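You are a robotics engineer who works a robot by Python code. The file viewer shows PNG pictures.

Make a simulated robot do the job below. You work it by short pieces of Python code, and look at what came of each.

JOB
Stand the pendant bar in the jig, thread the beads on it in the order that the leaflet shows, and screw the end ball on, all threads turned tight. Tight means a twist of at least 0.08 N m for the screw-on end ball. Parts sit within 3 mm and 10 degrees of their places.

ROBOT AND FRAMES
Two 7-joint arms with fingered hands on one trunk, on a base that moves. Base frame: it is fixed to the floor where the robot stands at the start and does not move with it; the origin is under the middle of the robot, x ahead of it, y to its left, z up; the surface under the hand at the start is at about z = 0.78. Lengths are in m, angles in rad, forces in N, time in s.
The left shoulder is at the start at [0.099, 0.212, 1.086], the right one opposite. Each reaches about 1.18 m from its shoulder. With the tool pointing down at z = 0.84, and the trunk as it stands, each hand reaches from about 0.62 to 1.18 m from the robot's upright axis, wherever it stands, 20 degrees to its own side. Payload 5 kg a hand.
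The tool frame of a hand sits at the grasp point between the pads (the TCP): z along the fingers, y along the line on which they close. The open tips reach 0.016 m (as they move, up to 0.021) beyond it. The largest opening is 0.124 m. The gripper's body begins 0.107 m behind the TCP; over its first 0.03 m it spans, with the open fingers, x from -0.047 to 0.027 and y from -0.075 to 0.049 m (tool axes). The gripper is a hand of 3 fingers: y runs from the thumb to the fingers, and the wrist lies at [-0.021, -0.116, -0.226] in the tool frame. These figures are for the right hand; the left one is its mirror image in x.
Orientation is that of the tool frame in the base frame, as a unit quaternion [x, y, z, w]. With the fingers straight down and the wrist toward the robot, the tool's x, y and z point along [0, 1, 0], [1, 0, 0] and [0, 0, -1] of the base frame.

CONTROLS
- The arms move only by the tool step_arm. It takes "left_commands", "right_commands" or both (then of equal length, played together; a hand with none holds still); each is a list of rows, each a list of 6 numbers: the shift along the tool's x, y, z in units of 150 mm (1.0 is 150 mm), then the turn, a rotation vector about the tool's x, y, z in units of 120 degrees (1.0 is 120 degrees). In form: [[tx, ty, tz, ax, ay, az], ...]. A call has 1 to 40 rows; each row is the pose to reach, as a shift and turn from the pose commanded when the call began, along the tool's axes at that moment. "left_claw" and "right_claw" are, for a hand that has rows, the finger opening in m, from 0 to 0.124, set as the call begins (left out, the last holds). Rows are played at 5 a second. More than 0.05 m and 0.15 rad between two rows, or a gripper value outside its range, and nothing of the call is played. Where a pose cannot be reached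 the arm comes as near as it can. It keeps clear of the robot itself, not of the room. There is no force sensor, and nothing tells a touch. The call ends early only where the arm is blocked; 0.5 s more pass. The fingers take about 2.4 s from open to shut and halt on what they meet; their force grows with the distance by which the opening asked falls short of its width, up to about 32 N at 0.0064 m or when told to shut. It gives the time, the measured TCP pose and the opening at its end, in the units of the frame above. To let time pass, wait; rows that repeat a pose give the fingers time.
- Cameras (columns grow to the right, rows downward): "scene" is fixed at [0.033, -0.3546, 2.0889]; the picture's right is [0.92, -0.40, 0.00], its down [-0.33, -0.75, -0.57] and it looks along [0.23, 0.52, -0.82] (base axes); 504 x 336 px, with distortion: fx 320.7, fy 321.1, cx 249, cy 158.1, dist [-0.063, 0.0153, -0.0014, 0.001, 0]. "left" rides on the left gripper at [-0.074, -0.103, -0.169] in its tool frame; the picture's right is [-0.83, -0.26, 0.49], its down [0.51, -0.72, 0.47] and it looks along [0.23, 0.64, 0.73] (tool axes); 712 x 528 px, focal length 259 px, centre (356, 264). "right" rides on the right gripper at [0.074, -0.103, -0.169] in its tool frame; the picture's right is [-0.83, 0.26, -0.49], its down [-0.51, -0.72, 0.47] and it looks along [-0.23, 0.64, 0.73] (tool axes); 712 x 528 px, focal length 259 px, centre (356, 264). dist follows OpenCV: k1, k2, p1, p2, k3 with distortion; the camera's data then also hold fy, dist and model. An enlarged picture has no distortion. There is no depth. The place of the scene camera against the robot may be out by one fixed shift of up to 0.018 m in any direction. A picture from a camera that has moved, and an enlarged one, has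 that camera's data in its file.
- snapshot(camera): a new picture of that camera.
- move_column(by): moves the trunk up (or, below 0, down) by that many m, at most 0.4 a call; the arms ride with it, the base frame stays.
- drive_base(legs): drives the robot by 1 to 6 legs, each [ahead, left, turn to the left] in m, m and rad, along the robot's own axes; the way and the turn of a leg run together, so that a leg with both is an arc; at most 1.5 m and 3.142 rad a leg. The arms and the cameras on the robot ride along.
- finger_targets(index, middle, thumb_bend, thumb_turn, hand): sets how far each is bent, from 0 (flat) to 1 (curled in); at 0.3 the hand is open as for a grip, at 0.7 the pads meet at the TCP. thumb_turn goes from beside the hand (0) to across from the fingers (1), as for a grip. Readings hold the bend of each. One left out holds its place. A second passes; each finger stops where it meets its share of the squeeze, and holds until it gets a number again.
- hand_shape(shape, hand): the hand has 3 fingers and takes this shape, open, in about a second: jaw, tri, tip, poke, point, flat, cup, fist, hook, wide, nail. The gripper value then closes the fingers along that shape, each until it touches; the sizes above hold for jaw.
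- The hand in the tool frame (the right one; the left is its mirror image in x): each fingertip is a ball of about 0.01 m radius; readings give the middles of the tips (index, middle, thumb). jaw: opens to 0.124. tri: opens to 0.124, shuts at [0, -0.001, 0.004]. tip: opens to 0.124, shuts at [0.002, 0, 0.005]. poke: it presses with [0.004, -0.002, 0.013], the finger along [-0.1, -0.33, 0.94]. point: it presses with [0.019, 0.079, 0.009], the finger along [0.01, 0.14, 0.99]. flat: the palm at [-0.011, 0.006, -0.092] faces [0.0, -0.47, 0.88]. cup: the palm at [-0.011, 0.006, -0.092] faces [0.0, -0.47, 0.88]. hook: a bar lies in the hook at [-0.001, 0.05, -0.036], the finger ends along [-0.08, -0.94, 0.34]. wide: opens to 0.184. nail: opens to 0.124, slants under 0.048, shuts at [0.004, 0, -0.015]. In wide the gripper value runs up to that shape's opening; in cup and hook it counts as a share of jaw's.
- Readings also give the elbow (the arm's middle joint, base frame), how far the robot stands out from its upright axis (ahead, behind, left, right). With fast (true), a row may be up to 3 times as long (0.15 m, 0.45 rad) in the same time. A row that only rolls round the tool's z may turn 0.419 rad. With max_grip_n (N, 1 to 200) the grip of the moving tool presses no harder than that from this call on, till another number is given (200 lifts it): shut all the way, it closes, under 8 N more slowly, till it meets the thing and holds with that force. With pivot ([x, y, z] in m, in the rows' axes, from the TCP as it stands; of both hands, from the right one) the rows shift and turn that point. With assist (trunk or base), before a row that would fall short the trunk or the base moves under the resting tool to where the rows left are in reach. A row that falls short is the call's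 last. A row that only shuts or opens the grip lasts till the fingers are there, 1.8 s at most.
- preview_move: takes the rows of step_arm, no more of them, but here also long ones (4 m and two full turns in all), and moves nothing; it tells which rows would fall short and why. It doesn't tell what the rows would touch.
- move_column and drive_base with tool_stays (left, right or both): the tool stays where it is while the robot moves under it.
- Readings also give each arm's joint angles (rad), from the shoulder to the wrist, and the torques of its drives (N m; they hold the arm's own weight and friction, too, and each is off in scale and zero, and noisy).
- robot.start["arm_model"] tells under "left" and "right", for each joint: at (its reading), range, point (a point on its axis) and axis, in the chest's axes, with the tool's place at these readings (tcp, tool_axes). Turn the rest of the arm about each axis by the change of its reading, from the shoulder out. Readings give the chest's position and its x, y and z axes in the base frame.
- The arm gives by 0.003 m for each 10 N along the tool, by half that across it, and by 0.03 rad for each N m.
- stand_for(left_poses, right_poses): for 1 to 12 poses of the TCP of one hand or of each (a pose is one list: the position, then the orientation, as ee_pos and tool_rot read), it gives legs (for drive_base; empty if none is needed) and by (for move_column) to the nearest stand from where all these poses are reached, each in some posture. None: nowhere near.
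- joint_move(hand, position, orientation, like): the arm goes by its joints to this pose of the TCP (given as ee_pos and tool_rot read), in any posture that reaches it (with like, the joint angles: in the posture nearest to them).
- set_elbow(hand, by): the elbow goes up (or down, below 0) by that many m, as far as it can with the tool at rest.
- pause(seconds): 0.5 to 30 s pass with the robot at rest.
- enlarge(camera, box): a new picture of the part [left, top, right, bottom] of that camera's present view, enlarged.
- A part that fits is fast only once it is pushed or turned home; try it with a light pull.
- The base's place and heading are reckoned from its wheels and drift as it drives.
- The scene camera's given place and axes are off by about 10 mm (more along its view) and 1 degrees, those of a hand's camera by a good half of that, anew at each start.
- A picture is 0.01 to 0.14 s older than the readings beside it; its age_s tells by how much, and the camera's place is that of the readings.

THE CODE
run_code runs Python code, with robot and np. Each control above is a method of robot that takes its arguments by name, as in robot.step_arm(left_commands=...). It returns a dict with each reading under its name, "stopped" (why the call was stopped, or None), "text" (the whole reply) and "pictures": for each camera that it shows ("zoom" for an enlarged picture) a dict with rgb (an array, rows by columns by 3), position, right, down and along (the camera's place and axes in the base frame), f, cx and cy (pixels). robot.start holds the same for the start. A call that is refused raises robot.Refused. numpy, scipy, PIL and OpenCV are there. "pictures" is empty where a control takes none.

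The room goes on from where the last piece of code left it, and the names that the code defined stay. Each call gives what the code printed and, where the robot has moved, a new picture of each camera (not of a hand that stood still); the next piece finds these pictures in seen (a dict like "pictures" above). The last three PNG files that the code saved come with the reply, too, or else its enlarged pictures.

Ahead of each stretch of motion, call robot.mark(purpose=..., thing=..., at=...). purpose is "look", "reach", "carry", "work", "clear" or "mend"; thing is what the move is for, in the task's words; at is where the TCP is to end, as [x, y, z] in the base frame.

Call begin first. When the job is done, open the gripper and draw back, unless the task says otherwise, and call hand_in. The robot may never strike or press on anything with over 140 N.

Request:
begin()

```text
The code runs in /workdir/runs/start0.
clock: 0.0
left_ee_pos: [0.8203, 0.2438, 1.0433]
left_tool_rot: [0.707, 0.707, 0.0, 0.0]
left_finger_gap: 0.1236
left_shape: jaw
left_bend: [0.3, 0.3, 0.3, 0.97]
left_fingertips: [[-0.01, 0.0712, 0.0036], [0.0154, 0.0719, 0.005], [0.0004, -0.0722, 0.0023]]
left_joint angles: [1.73, 0.532, -0.4, 1.784, 0.693, -1.965, 0.492]
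left_joint torques: [38.14, 5.51, 10.91, 6.58, -0.86, 1.35, 0.51]
left_elbow: [0.487, 0.4428, 0.9241]
right_ee_pos: [0.6318, -0.2859, 1.0341]
right_tool_rot: [0.707, 0.708, -0.001, 0.0]
right_finger_gap: 0.1234
right_shape: jaw
right_bend: [0.3, 0.3, 0.3, 0.97]
right_fingertips: [[0.0094, 0.0706, 0.0032], [-0.016, 0.0722, 0.0051], [-0.0004, -0.0723, 0.0022]]
right_joint angles: [1.723, 1.051, -0.532, 2.253, -1.958, 1.836, -2.262]
right_joint torques: [27.5, 11.33, 12.1, -1.59, -1.13, -1.34, -0.01]
right_elbow: [0.3403, -0.6192, 0.9966]
trunk travel left (down, up): [-0.275, 0.288]
robot x, y, heading: [-0.002, -0.0006, 0.001]
stands out: [0.915, 0.297, 0.535, 0.713]
chest position: [0.0827, 0.0, 1.0978]
chest axes: [[0.8074, 0.0, -0.59], [0.0, 1.0, 0.0], [0.59, 0.0, 0.8074]]
at 0 s; pictures: scene, right, left
```

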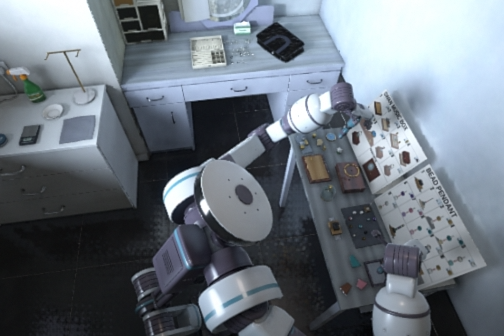

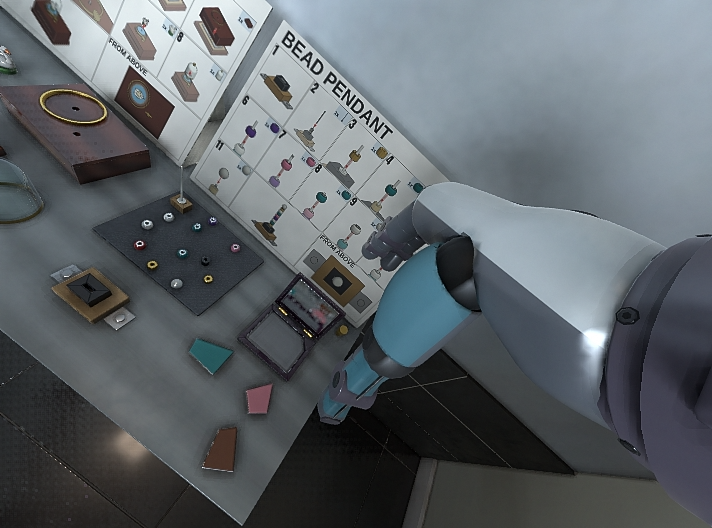

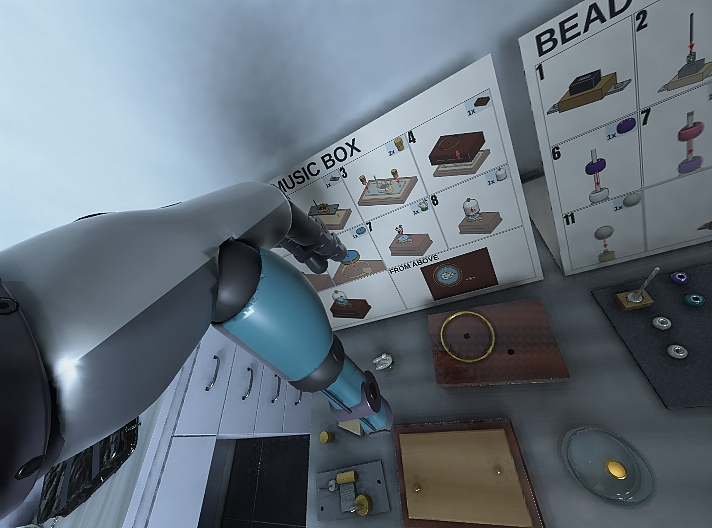

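```python
from PIL import Image
import cv2
print(robot.start.keys())
for k,v in robot.start['pictures'].items():
    print(k,{a:b for a,b in v.items() if a!='rgb'})
print(robot.start['arm_model'])
z=robot.enlarge(camera='right',box=[190,10,450,320])
print(z['text'])
z=robot.enlarge(camera='right',box=[40,155,280,335])
z=robot.enlarge(camera='scene',box=[370,160,500,295])
```

```text
dict_keys(['stopped', 'text', 'clock', 'left_ee_pos', 'left_tool_rot', 'left_finger_gap', 'left_shape', 'left_bend', 'left_fingertips', 'left_joint angles', 'left_joint torques', 'left_elbow', 'right_ee_pos', 'right_tool_rot', 'right_finger_gap', 'right_shape', 'right_bend', 'right_fingertips', 'right_joint angles', 'right_joint torques', 'right_elbow', 'trunk travel left (down, up)', 'robot x, y, heading', 'stands out', 'chest position', 'chest axes', 'pictures', 'arm_model'])
scene {'position': array([ 0.033 , -0.3546,  2.0889]), 'right': array([ 0.9169, -0.3992,  0.    ]), 'down': array([-0.3275, -0.752 , -0.572 ]), 'along': array([ 0.2284,  0.5245, -0.8202]), 'f': 320.7, 'cx': 249.0, 'cy': 158.1, 'fy': 321.1, 'dist': array([-0.063 ,  0.0153, -0.0014,  0.001 ,  0.    ]), 'model': 'radial', 'age_s': 0.066}
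right {'position': array([ 0.5286, -0.2138,  1.2015]), 'right': array([ 0.2612, -0.8304,  0.4922]), 'down': array([-0.722 , -0.5064, -0.4713]), 'along': array([ 0.6406, -0.2323, -0.7318]), 'f': 259.2, 'cx': 356.0, 'cy': 264.0, 'age_s': 0.069}
left {'position': array([0.719 , 0.1712, 1.2122]), 'right': array([-0.2617, -0.8297, -0.4929]), 'down': array([-0.7213,  0.5076, -0.4713]), 'along': array([ 0.6413,  0.2321, -0.7314]), 'f': 259.2, 'cx': 356.0, 'cy': 264.0, 'age_s': 0.087}
{'left': {'at': [1.72892, 0.53198, -0.40055, 1.78442, 0.69377, -1.96437, 0.49148], 'range': [[-1.15192, 2.96706], [-0.40143, 2.56563], [-2.56563, 2.56563], [0.03491, 2.51327], [-2.86234, 2.86234], [-2.00713, 2.00713], [-3.00197, 3.00197]], 'point': [[0.02, 0.1279, 0.0], [0.02, 0.2117, 0.0], [0.1421, 0.2845, 0.0195], [0.4289, 0.4423, 0.0987], [0.4406, 0.396, 0.2365], [0.4012, 0.2651, 0.5038], [0.4538, 0.2651, 0.4879]], 'axis': [[0.0, -1.0, 0.0], [-0.1575, 0.0, 0.9875], [-0.851, -0.5073, -0.1358], [0.5227, -0.7936, -0.3114], [0.1313, 0.4359, -0.8904], [-0.1367, -0.8816, -0.4518], [-0.9571, 0.0, 0.2896]], 'slides': [False, False, False, False, False, False, False], 'tcp': [0.6277, 0.2437, 0.3901], 'tool_axes': [[0.0, 1.0, 0.0], [0.8073, 0.0, 0.5901], [0.5901, 0.0, -0.8073]]}, 'right': {'at': [1.72229, 1.05069, -0.5318, 2.25357, -1.95826, 1.83696, -2.26282], 'range': [[-1.15192, 2.96706], [-0.40143, 2.56563], [-2.56563, 2.56563], [0.03491, 2.51327], [-2.86234, 2.86234], [-2.00713, 2.00713], [-3.00197, 3.00197]], 'point': [[0.02, -0.128, 0.0], [0.02, -0.2117, 0.0], [0.0905, -0.3363, 0.0108], [0.266, -0.6178, 0.0689], [0.2762, -0.5313, 0.1858], [0.2542, -0.3082, 0.3855], [0.3068, -0.3082, 0.3696]], 'axis': [[0.0, -1.0, 0.0], [0.151, 0.0, -0.9885], [0.4913, -0.8677, 0.075], [-0.8159, -0.4284, 0.3884], [-0.0734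, 0.743, 0.6652], [-0.2228, 0.638, -0.7371], [0.9572, -0.0002, -0.2895]], 'slides': [False, False, False, False, False, False, False], 'tcp': [0.4807, -0.2869, 0.2718], 'tool_axes': [[0.0002, 1.0, -0.0002], [0.8072, 0.0, 0.5902], [0.5902, -0.0003, -0.8072]]}}
1.70 times; it has an f, cx and cy of its own
at 0 s; pictures: 002_zoom.png, 003_zoom.png, 004_zoom.png
```

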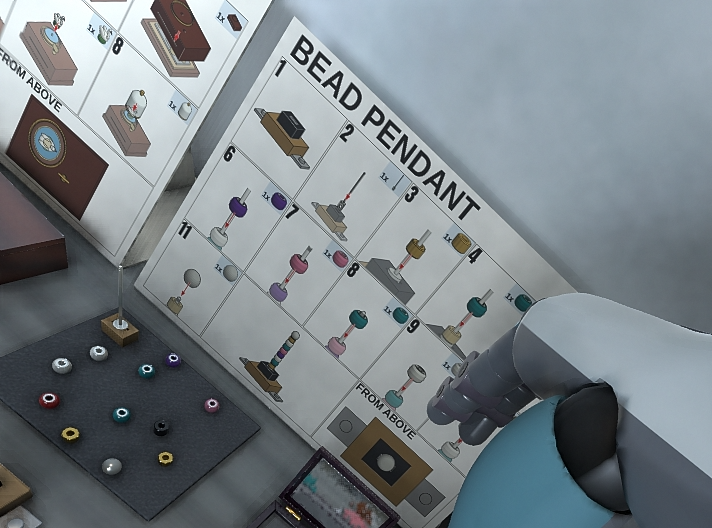

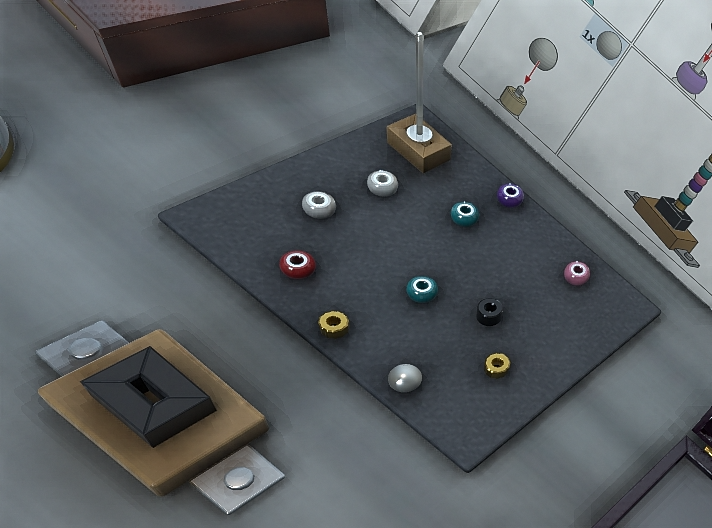

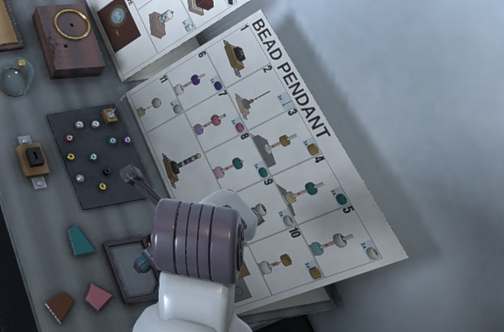

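```python
z=robot.enlarge(camera='scene',box=[420,205,490,275])
z=robot.enlarge(camera='right',box=[235,185,305,255])
z=robot.enlarge(camera='right',box=[250,70,370,160])
```

```text
at 0 s; pictures: 005_zoom.png, 006_zoom.png, 007_zoom.png
```

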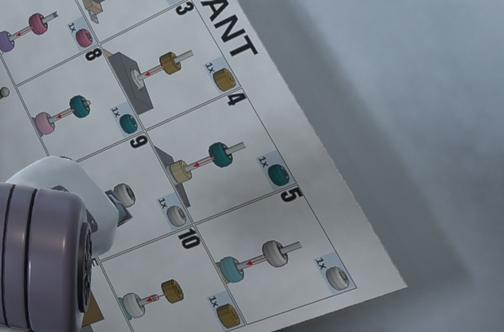

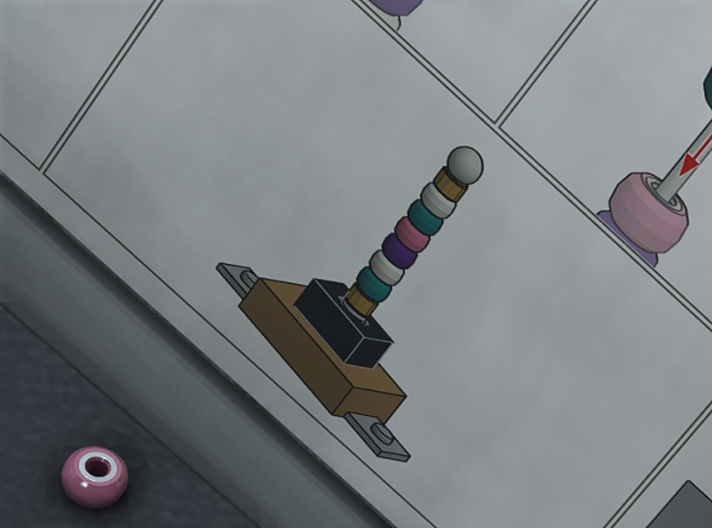

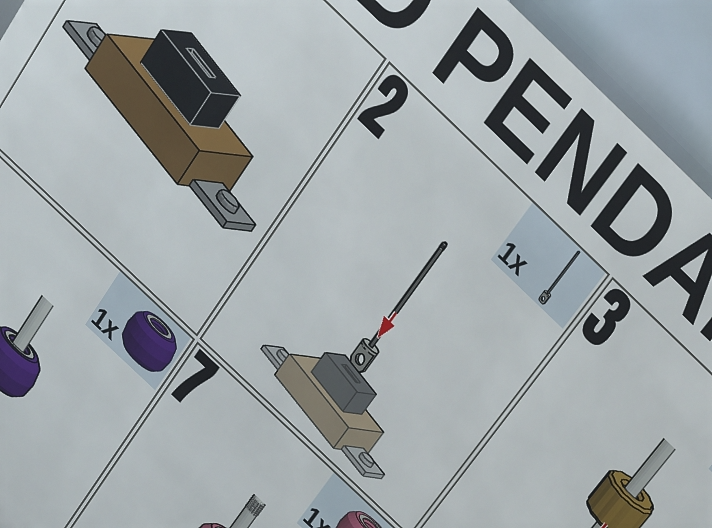

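```python
z=robot.enlarge(camera='right',box=[310,135,430,225])
z=robot.enlarge(camera='right',box=[200,110,320,200])
z=robot.enlarge(camera='right',box=[290,185,410,290])
```

```text
at 0 s; pictures: 008_zoom.png, 009_zoom.png, 010_zoom.png
```

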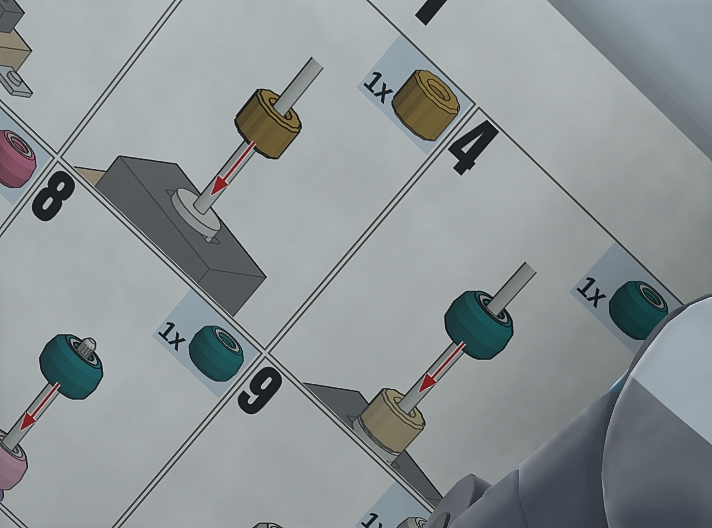

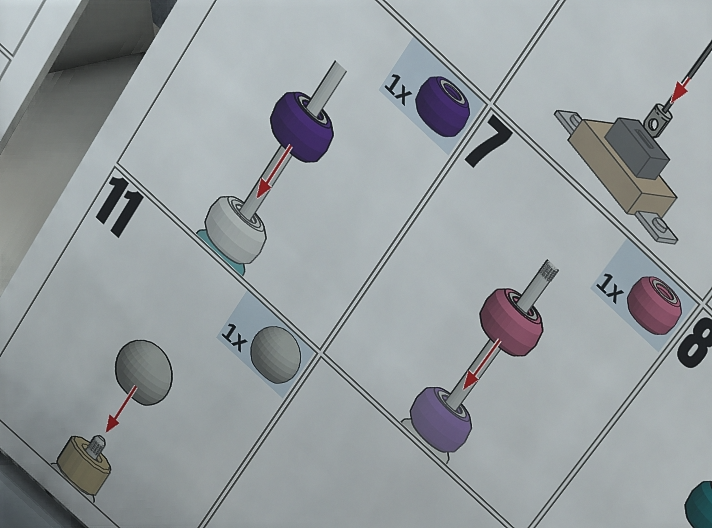

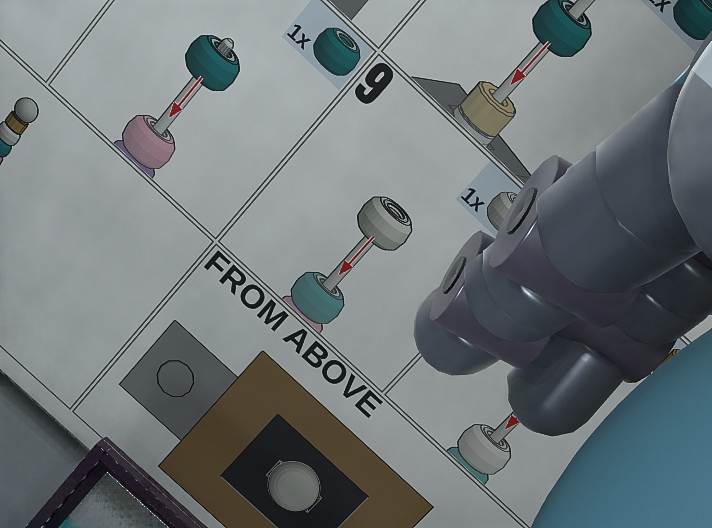

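```python
z=robot.enlarge(camera='right',box=[150,160,230,220])
z=robot.enlarge(camera='right',box=[45,258,145,335])
z=robot.enlarge(camera='left',box=[600,255,712,365])
```

```text
at 0 s; pictures: 011_zoom.png, 012_zoom.png, 013_zoom.png
```

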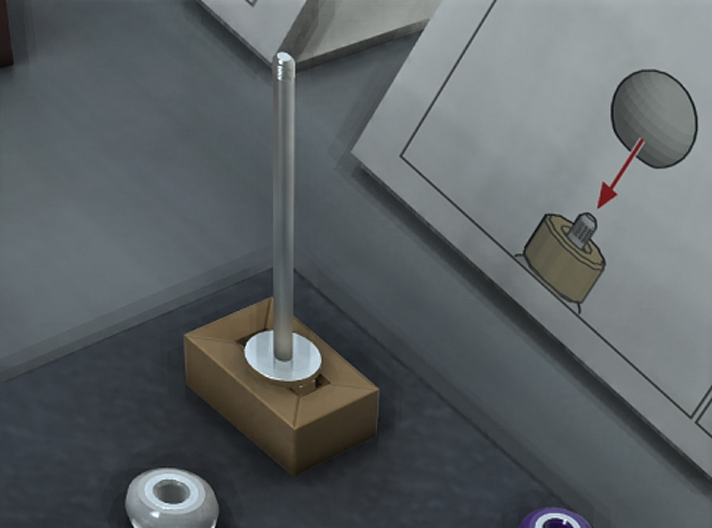

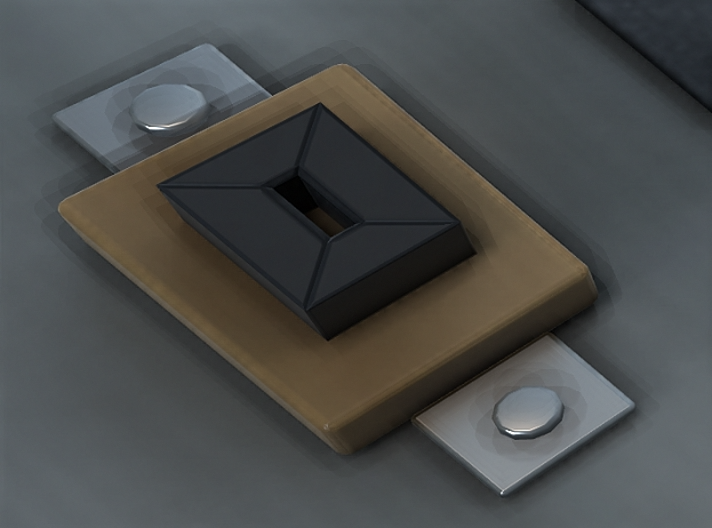

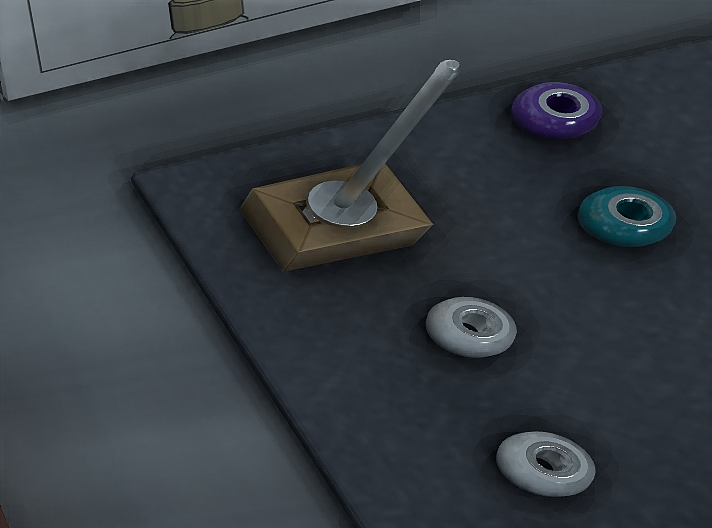

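```python
import numpy as np, cv2, pickle, os
from scipy.spatial.transform import Rotation as Rot
from scipy.optimize import least_squares
np.set_printoptions(precision=4,suppress=True,linewidth=160)
PICS={}
def zoom(name,cam,box):
    z=robot.enlarge(camera=cam,box=[int(round(b)) for b in box])
    p=z['pictures']['zoom']; p=dict(p); p['cam']=cam
    PICS[name]=p
    return p
def ray(p,u,v):
    d=p['along']+p['right']*(u-p['cx'])/p['f']+p['down']*(v-p['cy'])/p.get('fy',p['f'])
    return p['position'],d/np.linalg.norm(d)
def proj(p,X):
    d=np.asarray(X)-p['position']
    zz=d@p['along']
    return np.array([p['cx']+p['f']*(d@p['right'])/zz,p['cy']+p.get('fy',p['f'])*(d@p['down'])/zz]).T
def onz(p,u,v,z):
    o,d=ray(p,u,v); return o+d*(z-o[2])/d[2]
def tri(obs):
    A=np.zeros((3,3));b=np.zeros(3)
    for p,u,v in obs:
        o,d=ray(p,u,v); M=np.eye(3)-np.outer(d,d); A+=M;b+=M@o
    X=np.linalg.solve(A,b)
    return X,[np.linalg.norm(np.cross(X-ray(p,u,v)[0],ray(p,u,v)[1])) for p,u,v in obs]
a=zoom('r0a','right',[125,205,225,280])
b=zoom('r0b','right',[150,225,250,300])
c=zoom('s0a','scene',[325,195,395,255])
for p in (a,b,c): print({k:v for k,v in p.items() if k!='rgb'})
```

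```text
{'position': array([ 0.5286, -0.2138,  1.2015]), 'right': array([ 0.2612, -0.8304,  0.4922]), 'down': array([-0.722 , -0.5064, -0.4713]), 'along': array([ 0.6406, -0.2323, -0.7318]), 'f': 1824.5, 'cx': 1630.2, 'cy': 415.4, 'age_s': 0.069, 'cam': 'right'}
{'position': array([ 0.5286, -0.2138,  1.2015]), 'right': array([ 0.2612, -0.8304,  0.4922]), 'down': array([-0.722 , -0.5064, -0.4713]), 'along': array([ 0.6406, -0.2323, -0.7318]), 'f': 1824.5, 'cx': 1454.2, 'cy': 274.6, 'age_s': 0.069, 'cam': 'right'}
{'position': array([ 0.033 , -0.3546,  2.0889]), 'right': array([ 0.9169, -0.3992,  0.    ]), 'down': array([-0.3275, -0.752 , -0.572 ]), 'along': array([ 0.2284,  0.5245, -0.8202]), 'f': 1723.6, 'cx': -352.3, 'cy': -199.0, 'age_s': 0.066, 'cam': 'scene'}
at 0 s; pictures: 014_zoom.png, 015_zoom.png, 016_zoom.png
```

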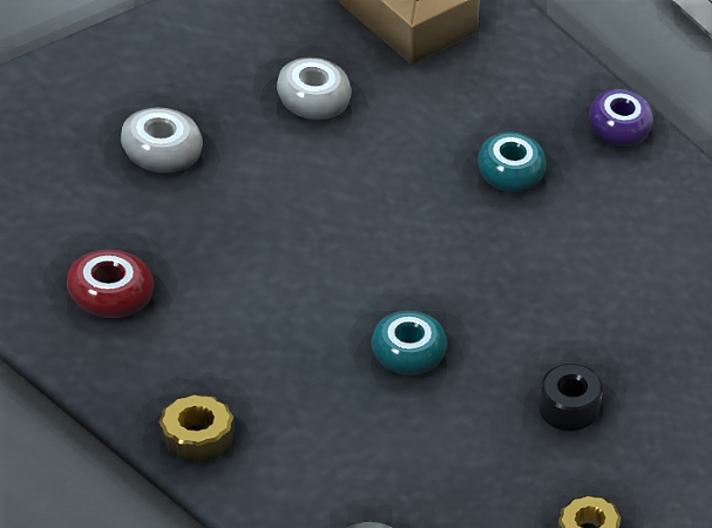

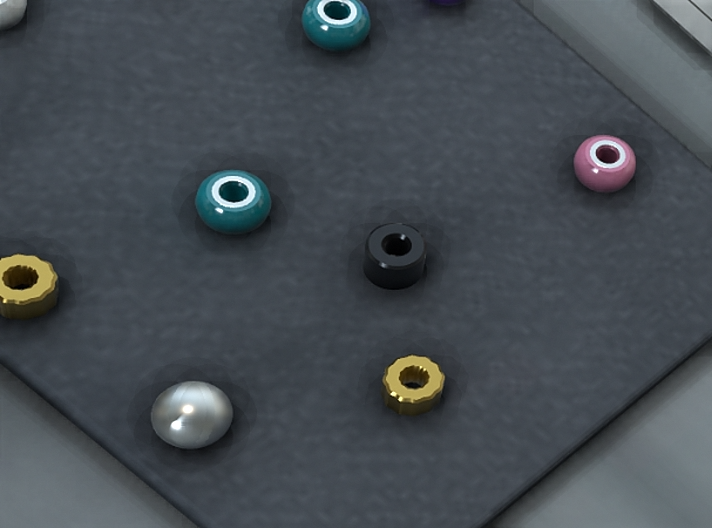

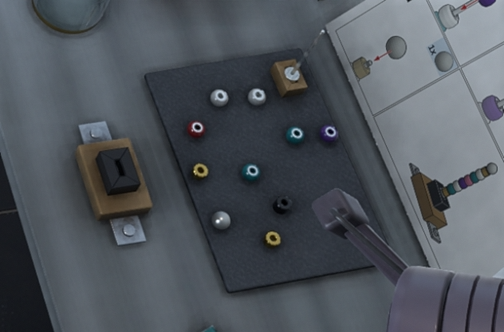

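```python
l0=zoom('l0a','left',[600,255,712,365])
r1=zoom('r0c','right',[150,160,230,220])
r2=zoom('r0j','right',[45,258,145,335])
a=PICS['r0a'];b=PICS['r0b'];c=PICS['s0a']
pts={
'purple':[(a,622,106),(l0,563,102),(c,330,130)],
'tealA':[(a,513,150),(l0,635,209),(c,295,132)],
'whiteA':[(a,313,76),(l0,477,319),(c,258,95)],
'whiteB':[(a,160,127),(l0,553,458),(c,220,96)],
'bartop':[(r1,285,57),(l0,451,66),(c,323,29)],
'barbase':[(r1,283,355),(l0,343,203),(c,292,74)],
}
for k,o in pts.items():
    print(k,tri(o[:2]),tri(o))
for k,o in {'red':[(a,108,271),(c,197,127)],'goldA':[(a,197,417),(c,201,170)],'tealB':[(a,409,331),(c,252,171)],'black':[(a,572,384),(c,283,203)],'goldB':[(b,414,376),(c,273,238)],'ball':[(b,191,414),(c,221,220)],'slot':[(r2,315,203),(c,118,170)]}.items():
    print(k,tri(o))
```

```text
purple (array([ 0.8063, -0.073 ,  0.7858]), [np.float64(0.0006358454748882232), np.float64(0.0006358454748878976)]) (array([ 0.7936, -0.0613,  0.7916]), [np.float64(0.016785704710560054), np.float64(0.012308086131860775), np.float64(0.027705737912498102)])
tealA (array([ 0.7797, -0.0628,  0.786 ]), [np.float64(0.0011181099873581097), np.float64(0.0011181099873581288)]) (array([ 0.768 , -0.0513,  0.7897]), [np.float64(0.01685643502838331), np.float64(0.012314912930281434), np.float64(0.028353264748324534)])
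whiteA (array([ 0.7715, -0.0213,  0.7854]), [np.float64(0.0011569586014940827), np.float64(0.0011569586014941351)]) (array([ 0.761 , -0.0107,  0.7865]), [np.float64(0.01593602154779529), np.float64(0.012425203452551924), np.float64(0.027953256189457397)])
whiteB (array([ 0.7417, -0.0092,  0.7856]), [np.float64(0.0016985104501368743), np.float64(0.001698510450136559)]) (array([0.7322, 0.0013, 0.7845]), [np.float64(0.015848828745600854), np.float64(0.012238730113169295), np.float64(0.027782424207310072)])
bartop (array([ 0.8048, -0.0192,  0.8681]), [np.float64(0.0011725302115274123), np.float64(0.0011725302115272824)]) (array([ 0.7932, -0.0078,  0.8722]), [np.float64(0.01695230913663501), np.float64(0.011217160626321212), np.float64(0.026974010660637596)])
barbase (array([ 0.8048, -0.0188,  0.7923]), [np.float64(0.0012314598143023596), np.float64(0.0012314598143022845)]) (array([ 0.7931, -0.0083,  0.7952]), [np.float64(0.01641941592478472), np.float64(0.012000885095105383), np.float64(0.0277748922502575)])
red (array([0.7905, 0.0649, 0.5759]), [np.float64(0.00935738167247077), np.float64(0.009357381672470714)])
goldA (array([0.7912, 0.0402, 0.5172]), [np.float64(0.0037390116210917995), np.float64(0.003739011621091893)])
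tealB (array([0.8979, 0.0463, 0.4099]), [np.float64(0.010135618601548997), np.float64(0.010135618601549119)])
black (array([ 1.1379,  0.1006, -0.0433]), [np.float64(0.008801941835133557), np.float64(0.008801941835133501)])
goldB (array([0.9799, 0.0094, 0.1703]), [np.float64(0.01164081888207314), np.float64(0.011640818882073231)])
ball (array([ 0.8086, -0.0008,  0.4424]), [np.float64(0.005289691823835417), np.float64(0.005289691823835369)])
slot (array([0.6614, 0.0374, 0.6411]), [np.float64(0.0012638172739548688), np.float64(0.0012638172739549468)])
at 0 s; pictures: 017_zoom.png, 018_zoom.png, 019_zoom.png
```

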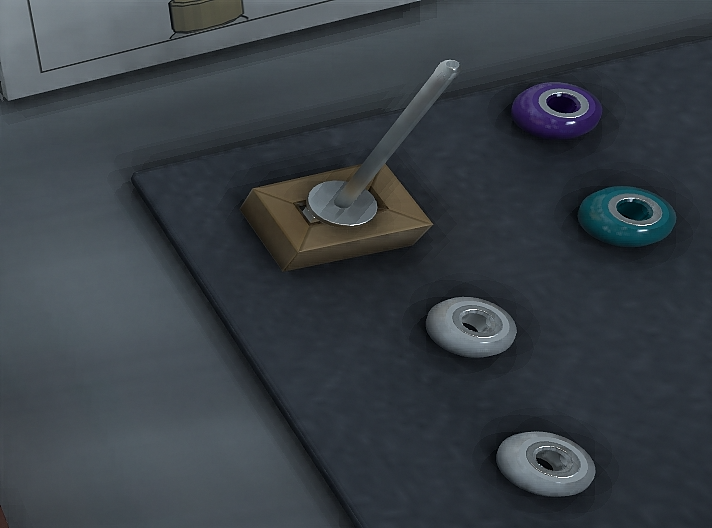

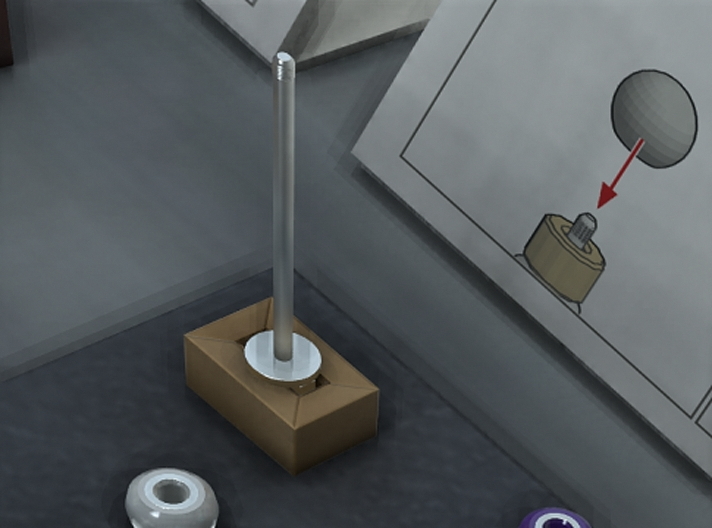

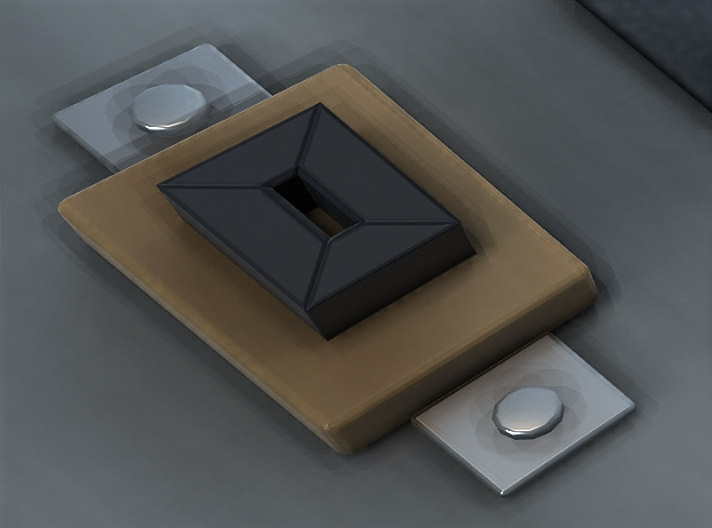

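```python
zb=0.7856
for k,o in {'red':(a,108,271),'goldA':(a,197,417),'tealB':(a,409,331),'black':(a,572,384),'goldB':(b,414,376),'ball':(b,191,414),'pink':(b,608,153),'purple':(a,622,106),'tealA':(a,513,150),'whiteA':(a,313,76),'whiteB':(a,160,127)}.items():
    print(k,onz(*o,zb if k!='ball' else 0.783))
def dist(p,u1,v1,u2,v2,z): return np.linalg.norm(onz(p,u1,v1,z)-onz(p,u2,v2,z))
print('bead dia',dist(a,372,343,447,343,0.781),'hole',dist(a,394,331,424,331,zb),'ring',dist(a,386,331,432,331,zb))
print('gold dia',dist(a,162,417,232,417,zb),'hole',dist(a,181,417,213,417,zb))
print('ball dia',dist(b,151,414,232,414,0.783))
print('bar dia',dist(r1,274,120,295,120,0.855),dist(r1,275,320,293,320,0.80),'flange',dist(r1,245,355,322,355,0.7923))
# holder
H=[tri([(r1,185,335),(l0,254,188)]),tri([(r1,294,427),(l0,308,248)])]
for o in [((r1,185,335),(l0,241,207)),((r1,274,298),(l0,254,188)),((r1,379,388),(l0,386,164)),((r1,294,427),(l0,433,225)),((r1,185,335),(l0,308,248)),((r1,295,474),(l0,410,246))]:
    print(tri(o))
for uv in [(185,335),(274,298),(379,388),(294,427)]: print('holder',onz(r1,*uv,0.791))
for zz in (0.80,0.81):
  for uv in [(160,186),(320,103),(457,222),(304,307),(274,187),(300,174),(355,222),(329,237)]: print('jig',zz,onz(r2,*uv,zz))
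for uv in [(52,118),(207,44),(634,406),(502,494),(414,419),(550,335)]: print('tab',onz(r2,*uv,0.776))
R0=robot.start['pictures']['right']
for uv in [(93,228),(263,262),(198,314),(182,193),(190,181),(243,524),(0,329)]: print('mat/table',onz(R0,*uv,0.775))
L0=robot.start['pictures']['left']
print('leaflet top-left',tri([(R0,284,20),(L0,518,37)]),'bottom-left',tri([(R0,190,181),(L0,566,275)]))
print('musicbox leaflet top right',tri([(R0,272,9),(L0,490,55)]))
```

```text
red [ 0.7092 -0.0254  0.7856]
goldA [ 0.6902 -0.0578  0.7856]
tealB [ 0.7283 -0.075   0.7856]
black [ 0.7353 -0.1075  0.7856]
goldB [ 0.7094 -0.1285  0.7856]
ball [ 0.6813 -0.0991  0.783 ]
pink [ 0.7828 -0.1302  0.7856]
purple [ 0.8071 -0.0731  0.7856]
tealA [ 0.7811 -0.063   0.7856]
whiteA [ 0.7726 -0.0218  0.7856]
whiteB [ 0.7434 -0.0098  0.7856]
bead dia 0.013788484036027367 hole 0.0054701587096727304 ring 0.00838774844682767
gold dia 0.011246961090960383 hole 0.005141178280917187
ball dia 0.013804710930476638
bar dia 0.0030475255993186877 0.002847567268262181 flange 0.012291588201090912
(array([ 0.8101, -0.0021,  0.7834]), [np.float64(0.0047382576948726005), np.float64(0.0047382576948729015)])
(array([ 0.8171, -0.0085,  0.7896]), [np.float64(0.0011788055170874215), np.float64(0.0011788055170873365)])
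(array([ 0.8097, -0.0337,  0.7908]), [np.float64(0.001700763289682893), np.float64(0.001700763289682815)])
(array([ 0.7927, -0.0292,  0.7909]), [np.float64(0.0014129377921083723), np.float64(0.0014129377921082461)])
(array([ 0.7984, -0.0051,  0.7919]), [np.float64(0.0009050148610755762), np.float64(0.0009050148610756258)])
(array([ 0.7932, -0.0289,  0.7758]), [np.float64(0.0015638256636750032), np.float64(0.0015638256636749126)])
holder [ 0.8    -0.0049  0.791 ]
holder [ 0.8174 -0.0095  0.791 ]
holder [ 0.8114 -0.0342  0.791 ]
holder [ 0.7942 -0.0296  0.791 ]
jig 0.8 [ 0.6168 -0.0148  0.8   ]
jig 0.8 [ 0.6397 -0.0207  0.8   ]
jig 0.8 [ 0.6312 -0.0512  0.8   ]
jig 0.8 [ 0.6087 -0.0448  0.8   ]
jig 0.8 [ 0.624  -0.0267  0.8   ]
jig 0.8 [ 0.6276 -0.0278  0.8   ]
jig 0.8 [ 0.6242 -0.0398  0.8   ]
jig 0.8 [ 0.6203 -0.0388  0.8   ]
jig 0.81 [ 0.6146 -0.0198  0.81  ]
jig 0.81 [ 0.637  -0.0255  0.81  ]
jig 0.81 [ 0.6287 -0.0552  0.81  ]
jig 0.81 [ 0.6067 -0.049   0.81  ]
jig 0.81 [ 0.6216 -0.0313  0.81  ]
jig 0.81 [ 0.6252 -0.0324  0.81  ]
jig 0.81 [ 0.6219 -0.0441  0.81  ]
jig 0.81 [ 0.618  -0.0432  0.81  ]
tab [0.6249 0.0175 0.776 ]
tab [0.6474 0.0117 0.776 ]
tab [ 0.6208 -0.0875  0.776 ]
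tab [ 0.5986 -0.0814  0.776 ]
tab [ 0.604  -0.0616  0.776 ]
tab [ 0.626  -0.0678  0.776 ]
mat/table [0.7027 0.0352 0.775 ]
mat/table [ 0.789 -0.181  0.775]
mat/table [ 0.6586 -0.1469  0.775 ]
mat/table [ 0.8317 -0.0018  0.775 ]
mat/table [0.8639 0.0059 0.775 ]
mat/table [ 0.4692 -0.3275  0.775 ]
mat/table [0.5568 0.0045 0.775 ]
leaflet top-left (array([ 1.0206, -0.0277,  1.0377]), [np.float64(0.0036535891574981977), np.float64(0.0036535891574980654)]) bottom-left (array([0.872 , 0.0099, 0.7667]), [np.float64(0.0013857507668812677), np.float64(0.0013857507668810453)])
musicbox leaflet top right (array([ 1.0309, -0.0027,  1.035 ]), [np.float64(0.0030265766810742014), np.float64(0.003026576681074417)])
at 0 s; pictures: none, as the robot has not moved
```

```python
z=zoom('tips1','right',[300,340,400,435])
z=zoom('tips2','right',[345,200,445,290])
z=zoom('tips3','scene',[300,70,400,150])
S=robot.start
def Rq(q): return Rot.from_quat(q).as_matrix()
RD=np.array([[0,1,0],[1,0,0],[0,0,-1.]]).T
def Rdown(yaw_deg): return Rot.from_euler('z',yaw_deg,degrees=True).as_matrix()@RD
def row(p0,R0_,p,R):
    return list(R0_.T@(np.asarray(p)-p0)/0.15)+list(Rot.from_matrix(R0_.T@R).as_rotvec()/np.radians(120))
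p0=np.array(S['right_ee_pos']);Rr=Rq(S['right_tool_rot'])
for nm,p in [('jig',[0.623,-0.035,0.88]),('goldA',[0.69,-0.058,0.78]),('bar',[0.805,-0.019,0.86]),('purple',[0.807,-0.073,0.78])]:
    for yaw in (-60,-14,30,76,120):
        r=robot.preview_move(right_commands=[row(p0,Rr,p,Rdown(yaw))])
        print(nm,yaw,r['text'][:330].replace('\n',' | '))
```

```text
jig -60 every row is in reach | right fingertips at the last pose, as now bent (base frame): [[0.666, -0.093, 0.876], [0.645, -0.106, 0.875], [0.587, 0.027, 0.878]]
jig -14 every row is in reach | right fingertips at the last pose, as now bent (base frame): [[0.694, -0.044, 0.876], [0.689, -0.069, 0.875], [0.553, -0.018, 0.878]]
jig 30 every row is in reach | right fingertips at the last pose, as now bent (base frame): [[0.68, 0.007, 0.876], [0.694, -0.014, 0.875], [0.561, -0.072, 0.878]]
jig 76 right hand would fall short: row 1 (row 1: joint 7 at its end (1 is at the shoulder); short by 0.051 m and 0.227 rad; another posture of the arm reaches the last pose; with assist the robot looks for a place from which the rows are in reach) | right fingertips at the last pose, as now bent (base frame): [[0.632, 0.035, 0.876], [0.
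jig 120 right hand would fall short: row 1 (row 1: joint 7 at its end (1 is at the shoulder); short by 0.16 m and 1.169 rad; another posture of the arm reaches the last pose; with assist the robot looks for a place from which the rows are in reach) | right fingertips at the last pose, as now bent (base frame): [[0.58, 0.021, 0.876], [0.60
goldA -60 every row is in reach | right fingertips at the last pose, as now bent (base frame): [[0.734, -0.116, 0.776], [0.712, -0.129, 0.775], [0.654, 0.004, 0.778]]
goldA -14 every row is in reach | right fingertips at the last pose, as now bent (base frame): [[0.761, -0.067, 0.776], [0.756, -0.092, 0.775], [0.62, -0.041, 0.778]]
goldA 30 every row is in reach | right fingertips at the last pose, as now bent (base frame): [[0.747, -0.016, 0.776], [0.761, -0.037, 0.775], [0.628, -0.095, 0.778]]
goldA 76 right hand would fall short: row 1 (row 1: joint 7 at its end (1 is at the shoulder); short by 0.093 m and 0.349 rad; another posture of the arm reaches the last pose; with assist the robot looks for a place from which the rows are in reach) | right fingertips at the last pose, as now bent (base frame): [[0.699, 0.012, 0.776], [0.
goldA 120 right hand would fall short: row 1 (row 1: joint 7 at its end (1 is at the shoulder); short by 0.205 m and 1.257 rad; another posture of the arm reaches the last pose; with assist the robot looks for a place from which the rows are in reach) | right fingertips at the last pose, as now bent (base frame): [[0.647, -0.002, 0.776], [0
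bar -60 every row is in reach | right fingertips at the last pose, as now bent (base frame): [[0.848, -0.077, 0.856], [0.827, -0.09, 0.855], [0.769, 0.042, 0.858]]
bar -14 every row is in reach | right fingertips at the last pose, as now bent (base frame): [[0.876, -0.029, 0.856], [0.871, -0.053, 0.855], [0.735, -0.002, 0.858]]
bar 30 every row is in reach | right fingertips at the last pose, as now bent (base frame): [[0.862, 0.023, 0.857], [0.876, 0.002, 0.856], [0.743, -0.056, 0.858]]
bar 76 right hand would fall short: row 1 (row 1: joint 7 at its end (1 is at the shoulder); short by 0.12 m and 0.436 rad; another posture of the arm reaches the last pose; with assist the robot looks for a place from which the rows are in reach) | right fingertips at the last pose, as now bent (base frame): [[0.814, 0.051, 0.856], [0.8
bar 120 right hand would fall short: row 1 (row 1: joint 7 at its end (1 is at the shoulder); short by 0.217 m and 1.257 rad; another posture of the arm reaches the last pose; with assist the robot looks for a place from which the rows are in reach) | right fingertips at the last pose, as now bent (base frame): [[0.762, 0.037, 0.856], [0.
purple -60 every row is in reach | right fingertips at the last pose, as now bent (base frame): [[0.851, -0.131, 0.776], [0.829, -0.144, 0.775], [0.771, -0.012, 0.778]]
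purple -14 every row is in reach | right fingertips at the last pose, as now bent (base frame): [[0.878, -0.082, 0.776], [0.873, -0.107, 0.775], [0.737, -0.056, 0.778]]
purple 30 every row is in reach | right fingertips at the last pose, as now bent (base frame): [[0.864, -0.031, 0.776], [0.878, -0.052, 0.775], [0.745, -0.11, 0.778]]
purple 76 right hand would fall short: row 1 (row 1: joint 7 at its end (1 is at the shoulder); short by 0.139 m and 0.489 rad; another posture of the arm reaches the last pose; with assist the robot looks for a place from which the rows are in reach) | right fingertips at the last pose, as now bent (base frame): [[0.816, -0.003, 0.776], [0
purple 120 right hand would fall short: row 1 (row 1: joint 7 at its end (1 is at the shoulder); short by 0.23 m and 1.309 rad; another posture of the arm reaches the last pose; with assist the robot looks for a place from which the rows are in reach) | right fingertips at the last pose, as now bent (base frame): [[0.764, -0.017, 0.776], [0.
at 0 s; pictures: scene, 020_zoom.png, 021_zoom.png, 022_zoom.png
```

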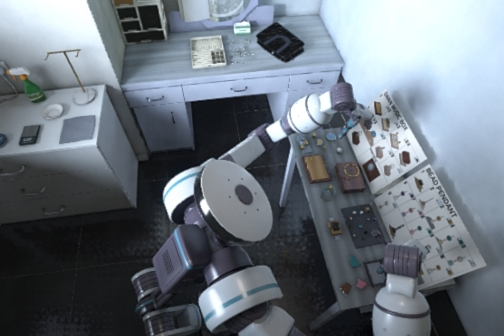

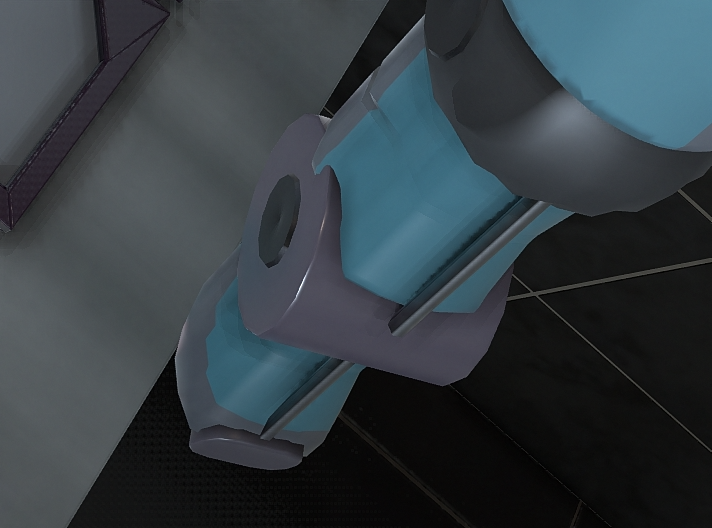

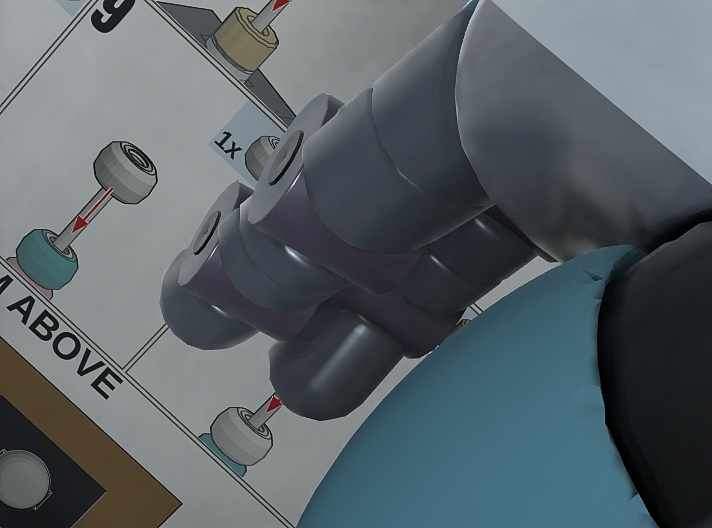

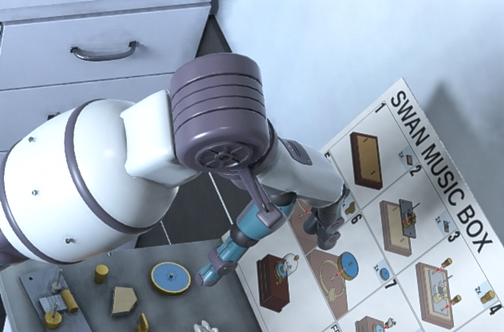

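```python
def short(t): return t.split('\n')[0][:400]
for pj in ([0.623,-0.035,0.88],):
  for y0,y1 in ((0,90),(0,-200)):
    ys=np.linspace(y0,y1,21)
    rows=[row(p0,Rr,pj,Rdown(y)) for y in ys]
    r=robot.preview_move(right_commands=rows)
    print(ys); print(r['text'][:900]); print(r.keys())
# own FK
def mkfk(side):
    m=S['arm_model'][side]
    at=np.array(m['at']);P=np.array(m['point']);A=np.array(m['axis']);A/=np.linalg.norm(A,axis=1)[:,None]
    tcp=np.array(m['tcp']);TA=np.array(m['tool_axes']).T
    def fk(q,cp,ca):
        R=np.eye(3);t=np.zeros(3);pts=[]
        for i in range(7):
            pts.append(R@P[i]+t)
            Ri=Rot.from_rotvec(A[i]*(q[i]-at[i])).as_matrix()
            t=t+R@(P[i]-Ri@P[i]);R=R@Ri
        C=np.array(ca).T
        return C@(R@tcp+t)+cp, C@R@TA, [C@x+cp for x in pts]
    return fk,np.array(m['range'])
fkR,rngR=mkfk('right');fkL,rngL=mkfk('left')
cp=np.array(S['chest position']);ca=S['chest axes']
print(fkR(S['right_joint angles'],cp,ca)); print(fkL(S['left_joint angles'],cp,ca))
```

```text
[ 0.   4.5  9.  13.5 18.  22.5 27.  31.5 36.  40.5 45.  49.5 54.  58.5 63.  67.5 72.  76.5 81.  85.5 90. ]
right hand would fall short: row 17, 18, 19, 20, 21 (row 17: joint 7 at its end (1 is at the shoulder); short by 0.001 m and 0.105 rad; another posture of the arm reaches the last pose; with assist the robot looks for a place from which the rows are in reach)
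right fingertips at the last pose, as now bent (base frame): [[0.614, 0.035, 0.876], [0.639, 0.036, 0.875], [0.623, -0.108, 0.878]]
dict_keys(['stopped', 'text', 'right hand would fall short', 'right fingertips at the last pose, as now bent (base frame)', 'pictures'])
[   0.  -10.  -20.  -30.  -40.  -50.  -60.  -70.  -80.  -90. -100. -110. -120. -130. -140. -150. -160. -170. -180. -190. -200.]
right hand would fall short: row 19, 20, 21 (row 19: joint 7 at its end (1 is at the shoulder); short by 0.0 m and 1.972 rad; another posture of the arm reaches the last pose; with assist the robot looks for a place from which the rows are in reach)
right fingertips at the last pose, as now bent (base frame): [[0.553, -0.02, 0.876], [0.561, 0.004, 0.875], [0.691, -0.061, 0.878]]
dict_keys(['stopped', 'text', 'right hand would fall short', 'right fingertips at the last pose, as now bent (base frame)', 'pictures'])
(array([ 0.6314, -0.2869,  1.034 ]), array([[ 0.0008,  1.    ,  0.001 ],
       [ 1.    , -0.0007,  0.0009],
       [ 0.0009,  0.001 , -1.    ]]), [array([ 0.0988, -0.128 ,  1.086 ]), array([ 0.0988, -0.2117,  1.086 ]), array([ 0.1621, -0.3363,  1.0532]), array([ 0.3381, -0.6179,  0.9967]), array([ 0.4153, -0.5314,  1.0851]), array([ 0.5155, -0.3084,  1.2594]), array([ 0.5486, -0.3084,  1.2155])])
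(array([0.8198, 0.2441, 1.0433]), array([[-0.0017,  1.    ,  0.0009],
       [ 1.    ,  0.0017, -0.0003],
       [-0.0003,  0.0009, -1.    ]]), [array([0.0988, 0.1279, 1.086 ]), array([0.0988, 0.2117, 1.086 ]), array([0.209 , 0.2845, 1.0298]), array([0.4874, 0.4423, 0.9249]), array([0.5781, 0.3961, 1.0293]), array([0.7038, 0.2654, 1.2686]), array([0.7369, 0.2654, 1.2248])])
at 0 s; pictures: scene
```

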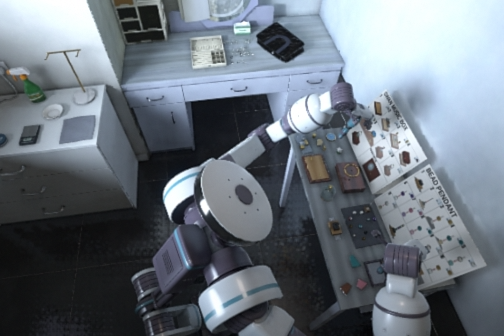

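```python
ST={'r':S}
LOG=[S]
def upd(r):
    ST['r']=r; LOG.append(r); return r
def pose(side='right'):
    r=ST['r']; return np.array(r[side+'_ee_pos']),Rq(r[side+'_tool_rot'])
def yaw_of(R): return np.degrees(np.arctan2(R[1,1],R[0,1]))
def ease(n):
    s=np.arange(1,n+1)/n
    return 0.5*s+0.5*(3*s**2-2*s**3)
def path_rows(p0,R0_,p1,R1,n):
    rv=Rot.from_matrix(R0_.T@R1).as_rotvec(); d=R0_.T@(np.asarray(p1)-p0)
    return [list(d*s/0.15)+list(rv*s/np.radians(120)) for s in ease(n)]
def nrows(p0,R0_,p1,R1,v=0.035,w=0.11):
    ang=np.linalg.norm(Rot.from_matrix(R0_.T@R1).as_rotvec())
    return int(max(1,np.ceil(np.linalg.norm(np.asarray(p1)-p0)/v),np.ceil(ang/w)))
def show(r,side='right'):
    R=Rq(r[side+'_tool_rot'])
    print('t',r['clock'],'stopped',r['stopped'],side,'pos',r[side+'_ee_pos'],'yaw %.2f'%yaw_of(R),'z-axis',R[:,2],'gap',r[side+'_finger_gap'])
    print('  tips',r[side+'_fingertips'],'bend',r[side+'_bend'],'q',r[side+'_joint angles'])
pl,Rl=pose('left');pr,Rr=pose('right')
PL=np.array([0.745,0.23,0.89]);RL=Rdown(-60)
PR=np.array([0.715,-0.15,0.975]);RR=Rdown(0)
n=max(nrows(pl,Rl,PL,RL),nrows(pr,Rr,PR,RR))
rl=path_rows(pl,Rl,PL,RL,n);rr=path_rows(pr,Rr,PR,RR,n)
pv=robot.preview_move(left_commands=rl,right_commands=rr); print(n,pv['text'])
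if 'would fall short' not in pv['text']:
    robot.mark(purpose='reach',thing='pendant bar',at=[0.805,-0.019,0.86])
    r=upd(robot.hand_shape(shape='tip',hand='right')); show(r)
    r=upd(robot.step_arm(left_commands=rl,right_commands=rr,right_claw=0.035)); show(r); show(r,'left')
    print(r['text'])
    for k,v in r['pictures'].items(): print(k,{a:b for a,b in v.items() if a!='rgb'})
```

```text
10 every row is in reach
left fingertips at the last pose, as now bent (base frame): [[0.772, 0.164, 0.885], [0.794, 0.176, 0.884], [0.709, 0.292, 0.887]]
right fingertips at the last pose, as now bent (base frame): [[0.786, -0.142, 0.971], [0.787, -0.167, 0.97], [0.643, -0.151, 0.973]]
t 0.9 stopped None right pos [0.6317, -0.2859, 1.0341] yaw 0.08 z-axis [-0.0014 -0.0014 -1.    ] gap 0.1191
  tips [[0.001, 0.0668, 0.0044], [-0.0133, -0.0035, -0.0505], [-0.0004, -0.0723, 0.0022]] bend [0.32, 0.9, 0.3, 0.97] q [1.723, 1.051, -0.532, 2.253, -1.958, 1.838, -2.262]
t 3.4 stopped None right pos [0.7134, -0.1506, 0.9741] yaw 0.08 z-axis [-0.0014 -0.0014 -1.    ] gap 0.0322
  tips [[0.0006, 0.0269, 0.0047], [-0.013, -0.0035, -0.0569], [-0.0001, -0.0286, 0.0045]] bend [0.58, 0.93, 0.6, 1.0] q [1.862, 0.782, -0.881, 2.119, -2.18, 1.796, -2.115]
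t 3.4 stopped None left pos [0.7437, 0.2306, 0.8915] yaw -59.98 z-axis [ 0.0039  0.001  -1.    ] gap 0.1236
  tips [[-0.01, 0.0712, 0.0036], [0.0154, 0.0719, 0.005], [0.0004, -0.0722, 0.0023]] bend [0.3, 0.3, 0.3, 0.97] q [1.445, 0.717, -0.386, 1.829, 1.342, -1.635, -0.353]
clock: 3.4
left_ee_pos: [0.7437, 0.2306, 0.8915]
left_tool_rot: [0.966, 0.259, 0.002, 0.0]
left_finger_gap: 0.1236
left_shape: jaw
left_bend: [0.3, 0.3, 0.3, 0.97]
left_fingertips: [[-0.01, 0.0712, 0.0036], [0.0154, 0.0719, 0.005], [0.0004, -0.0722, 0.0023]]
left_joint angles: [1.445, 0.717, -0.386, 1.829, 1.342, -1.635, -0.353]
left_joint torques: [32.76, 12.54, 13.15, 7.54, 0.12, 1.26, 0.57]
left_elbow: [0.3918, 0.5156, 0.8572]
right_ee_pos: [0.7134, -0.1506, 0.9741]
right_tool_rot: [0.707, 0.708, -0.001, 0.0]
right_finger_gap: 0.0322
right_shape: tip
right_bend: [0.58, 0.93, 0.6, 1.0]
right_fingertips: [[0.0006, 0.0269, 0.0047], [-0.013, -0.0035, -0.0569], [-0.0001, -0.0286, 0.0045]]
right_joint angles: [1.862, 0.782, -0.881, 2.119, -2.18, 1.796, -2.115]
right_joint torques: [35.03, 6.14, 14.23, 0.88, -1.29, -1.2, 0.02]
right_elbow: [0.4425, -0.528, 0.9882]
left joints allow a turn about the tool's z of: [2.793, -3.142]
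right joints allow a turn about the tool's z of: [5.236, -0.698]
trunk travel left (down, up): [-0.275, 0.288]
robot x, y, heading: [-0.002, -0.0006, 0.001]
stands out: [0.815, 0.297, 0.612, 0.621]
chest position: [0.0831, 0.0003, 1.0976]
chest axes: [[0.807, -0.0001, -0.5906], [0.0, 1.0, -0.0001], [0.5906, 0.0001, 0.807]]
at 3 s; pictures: scene, right, left
```

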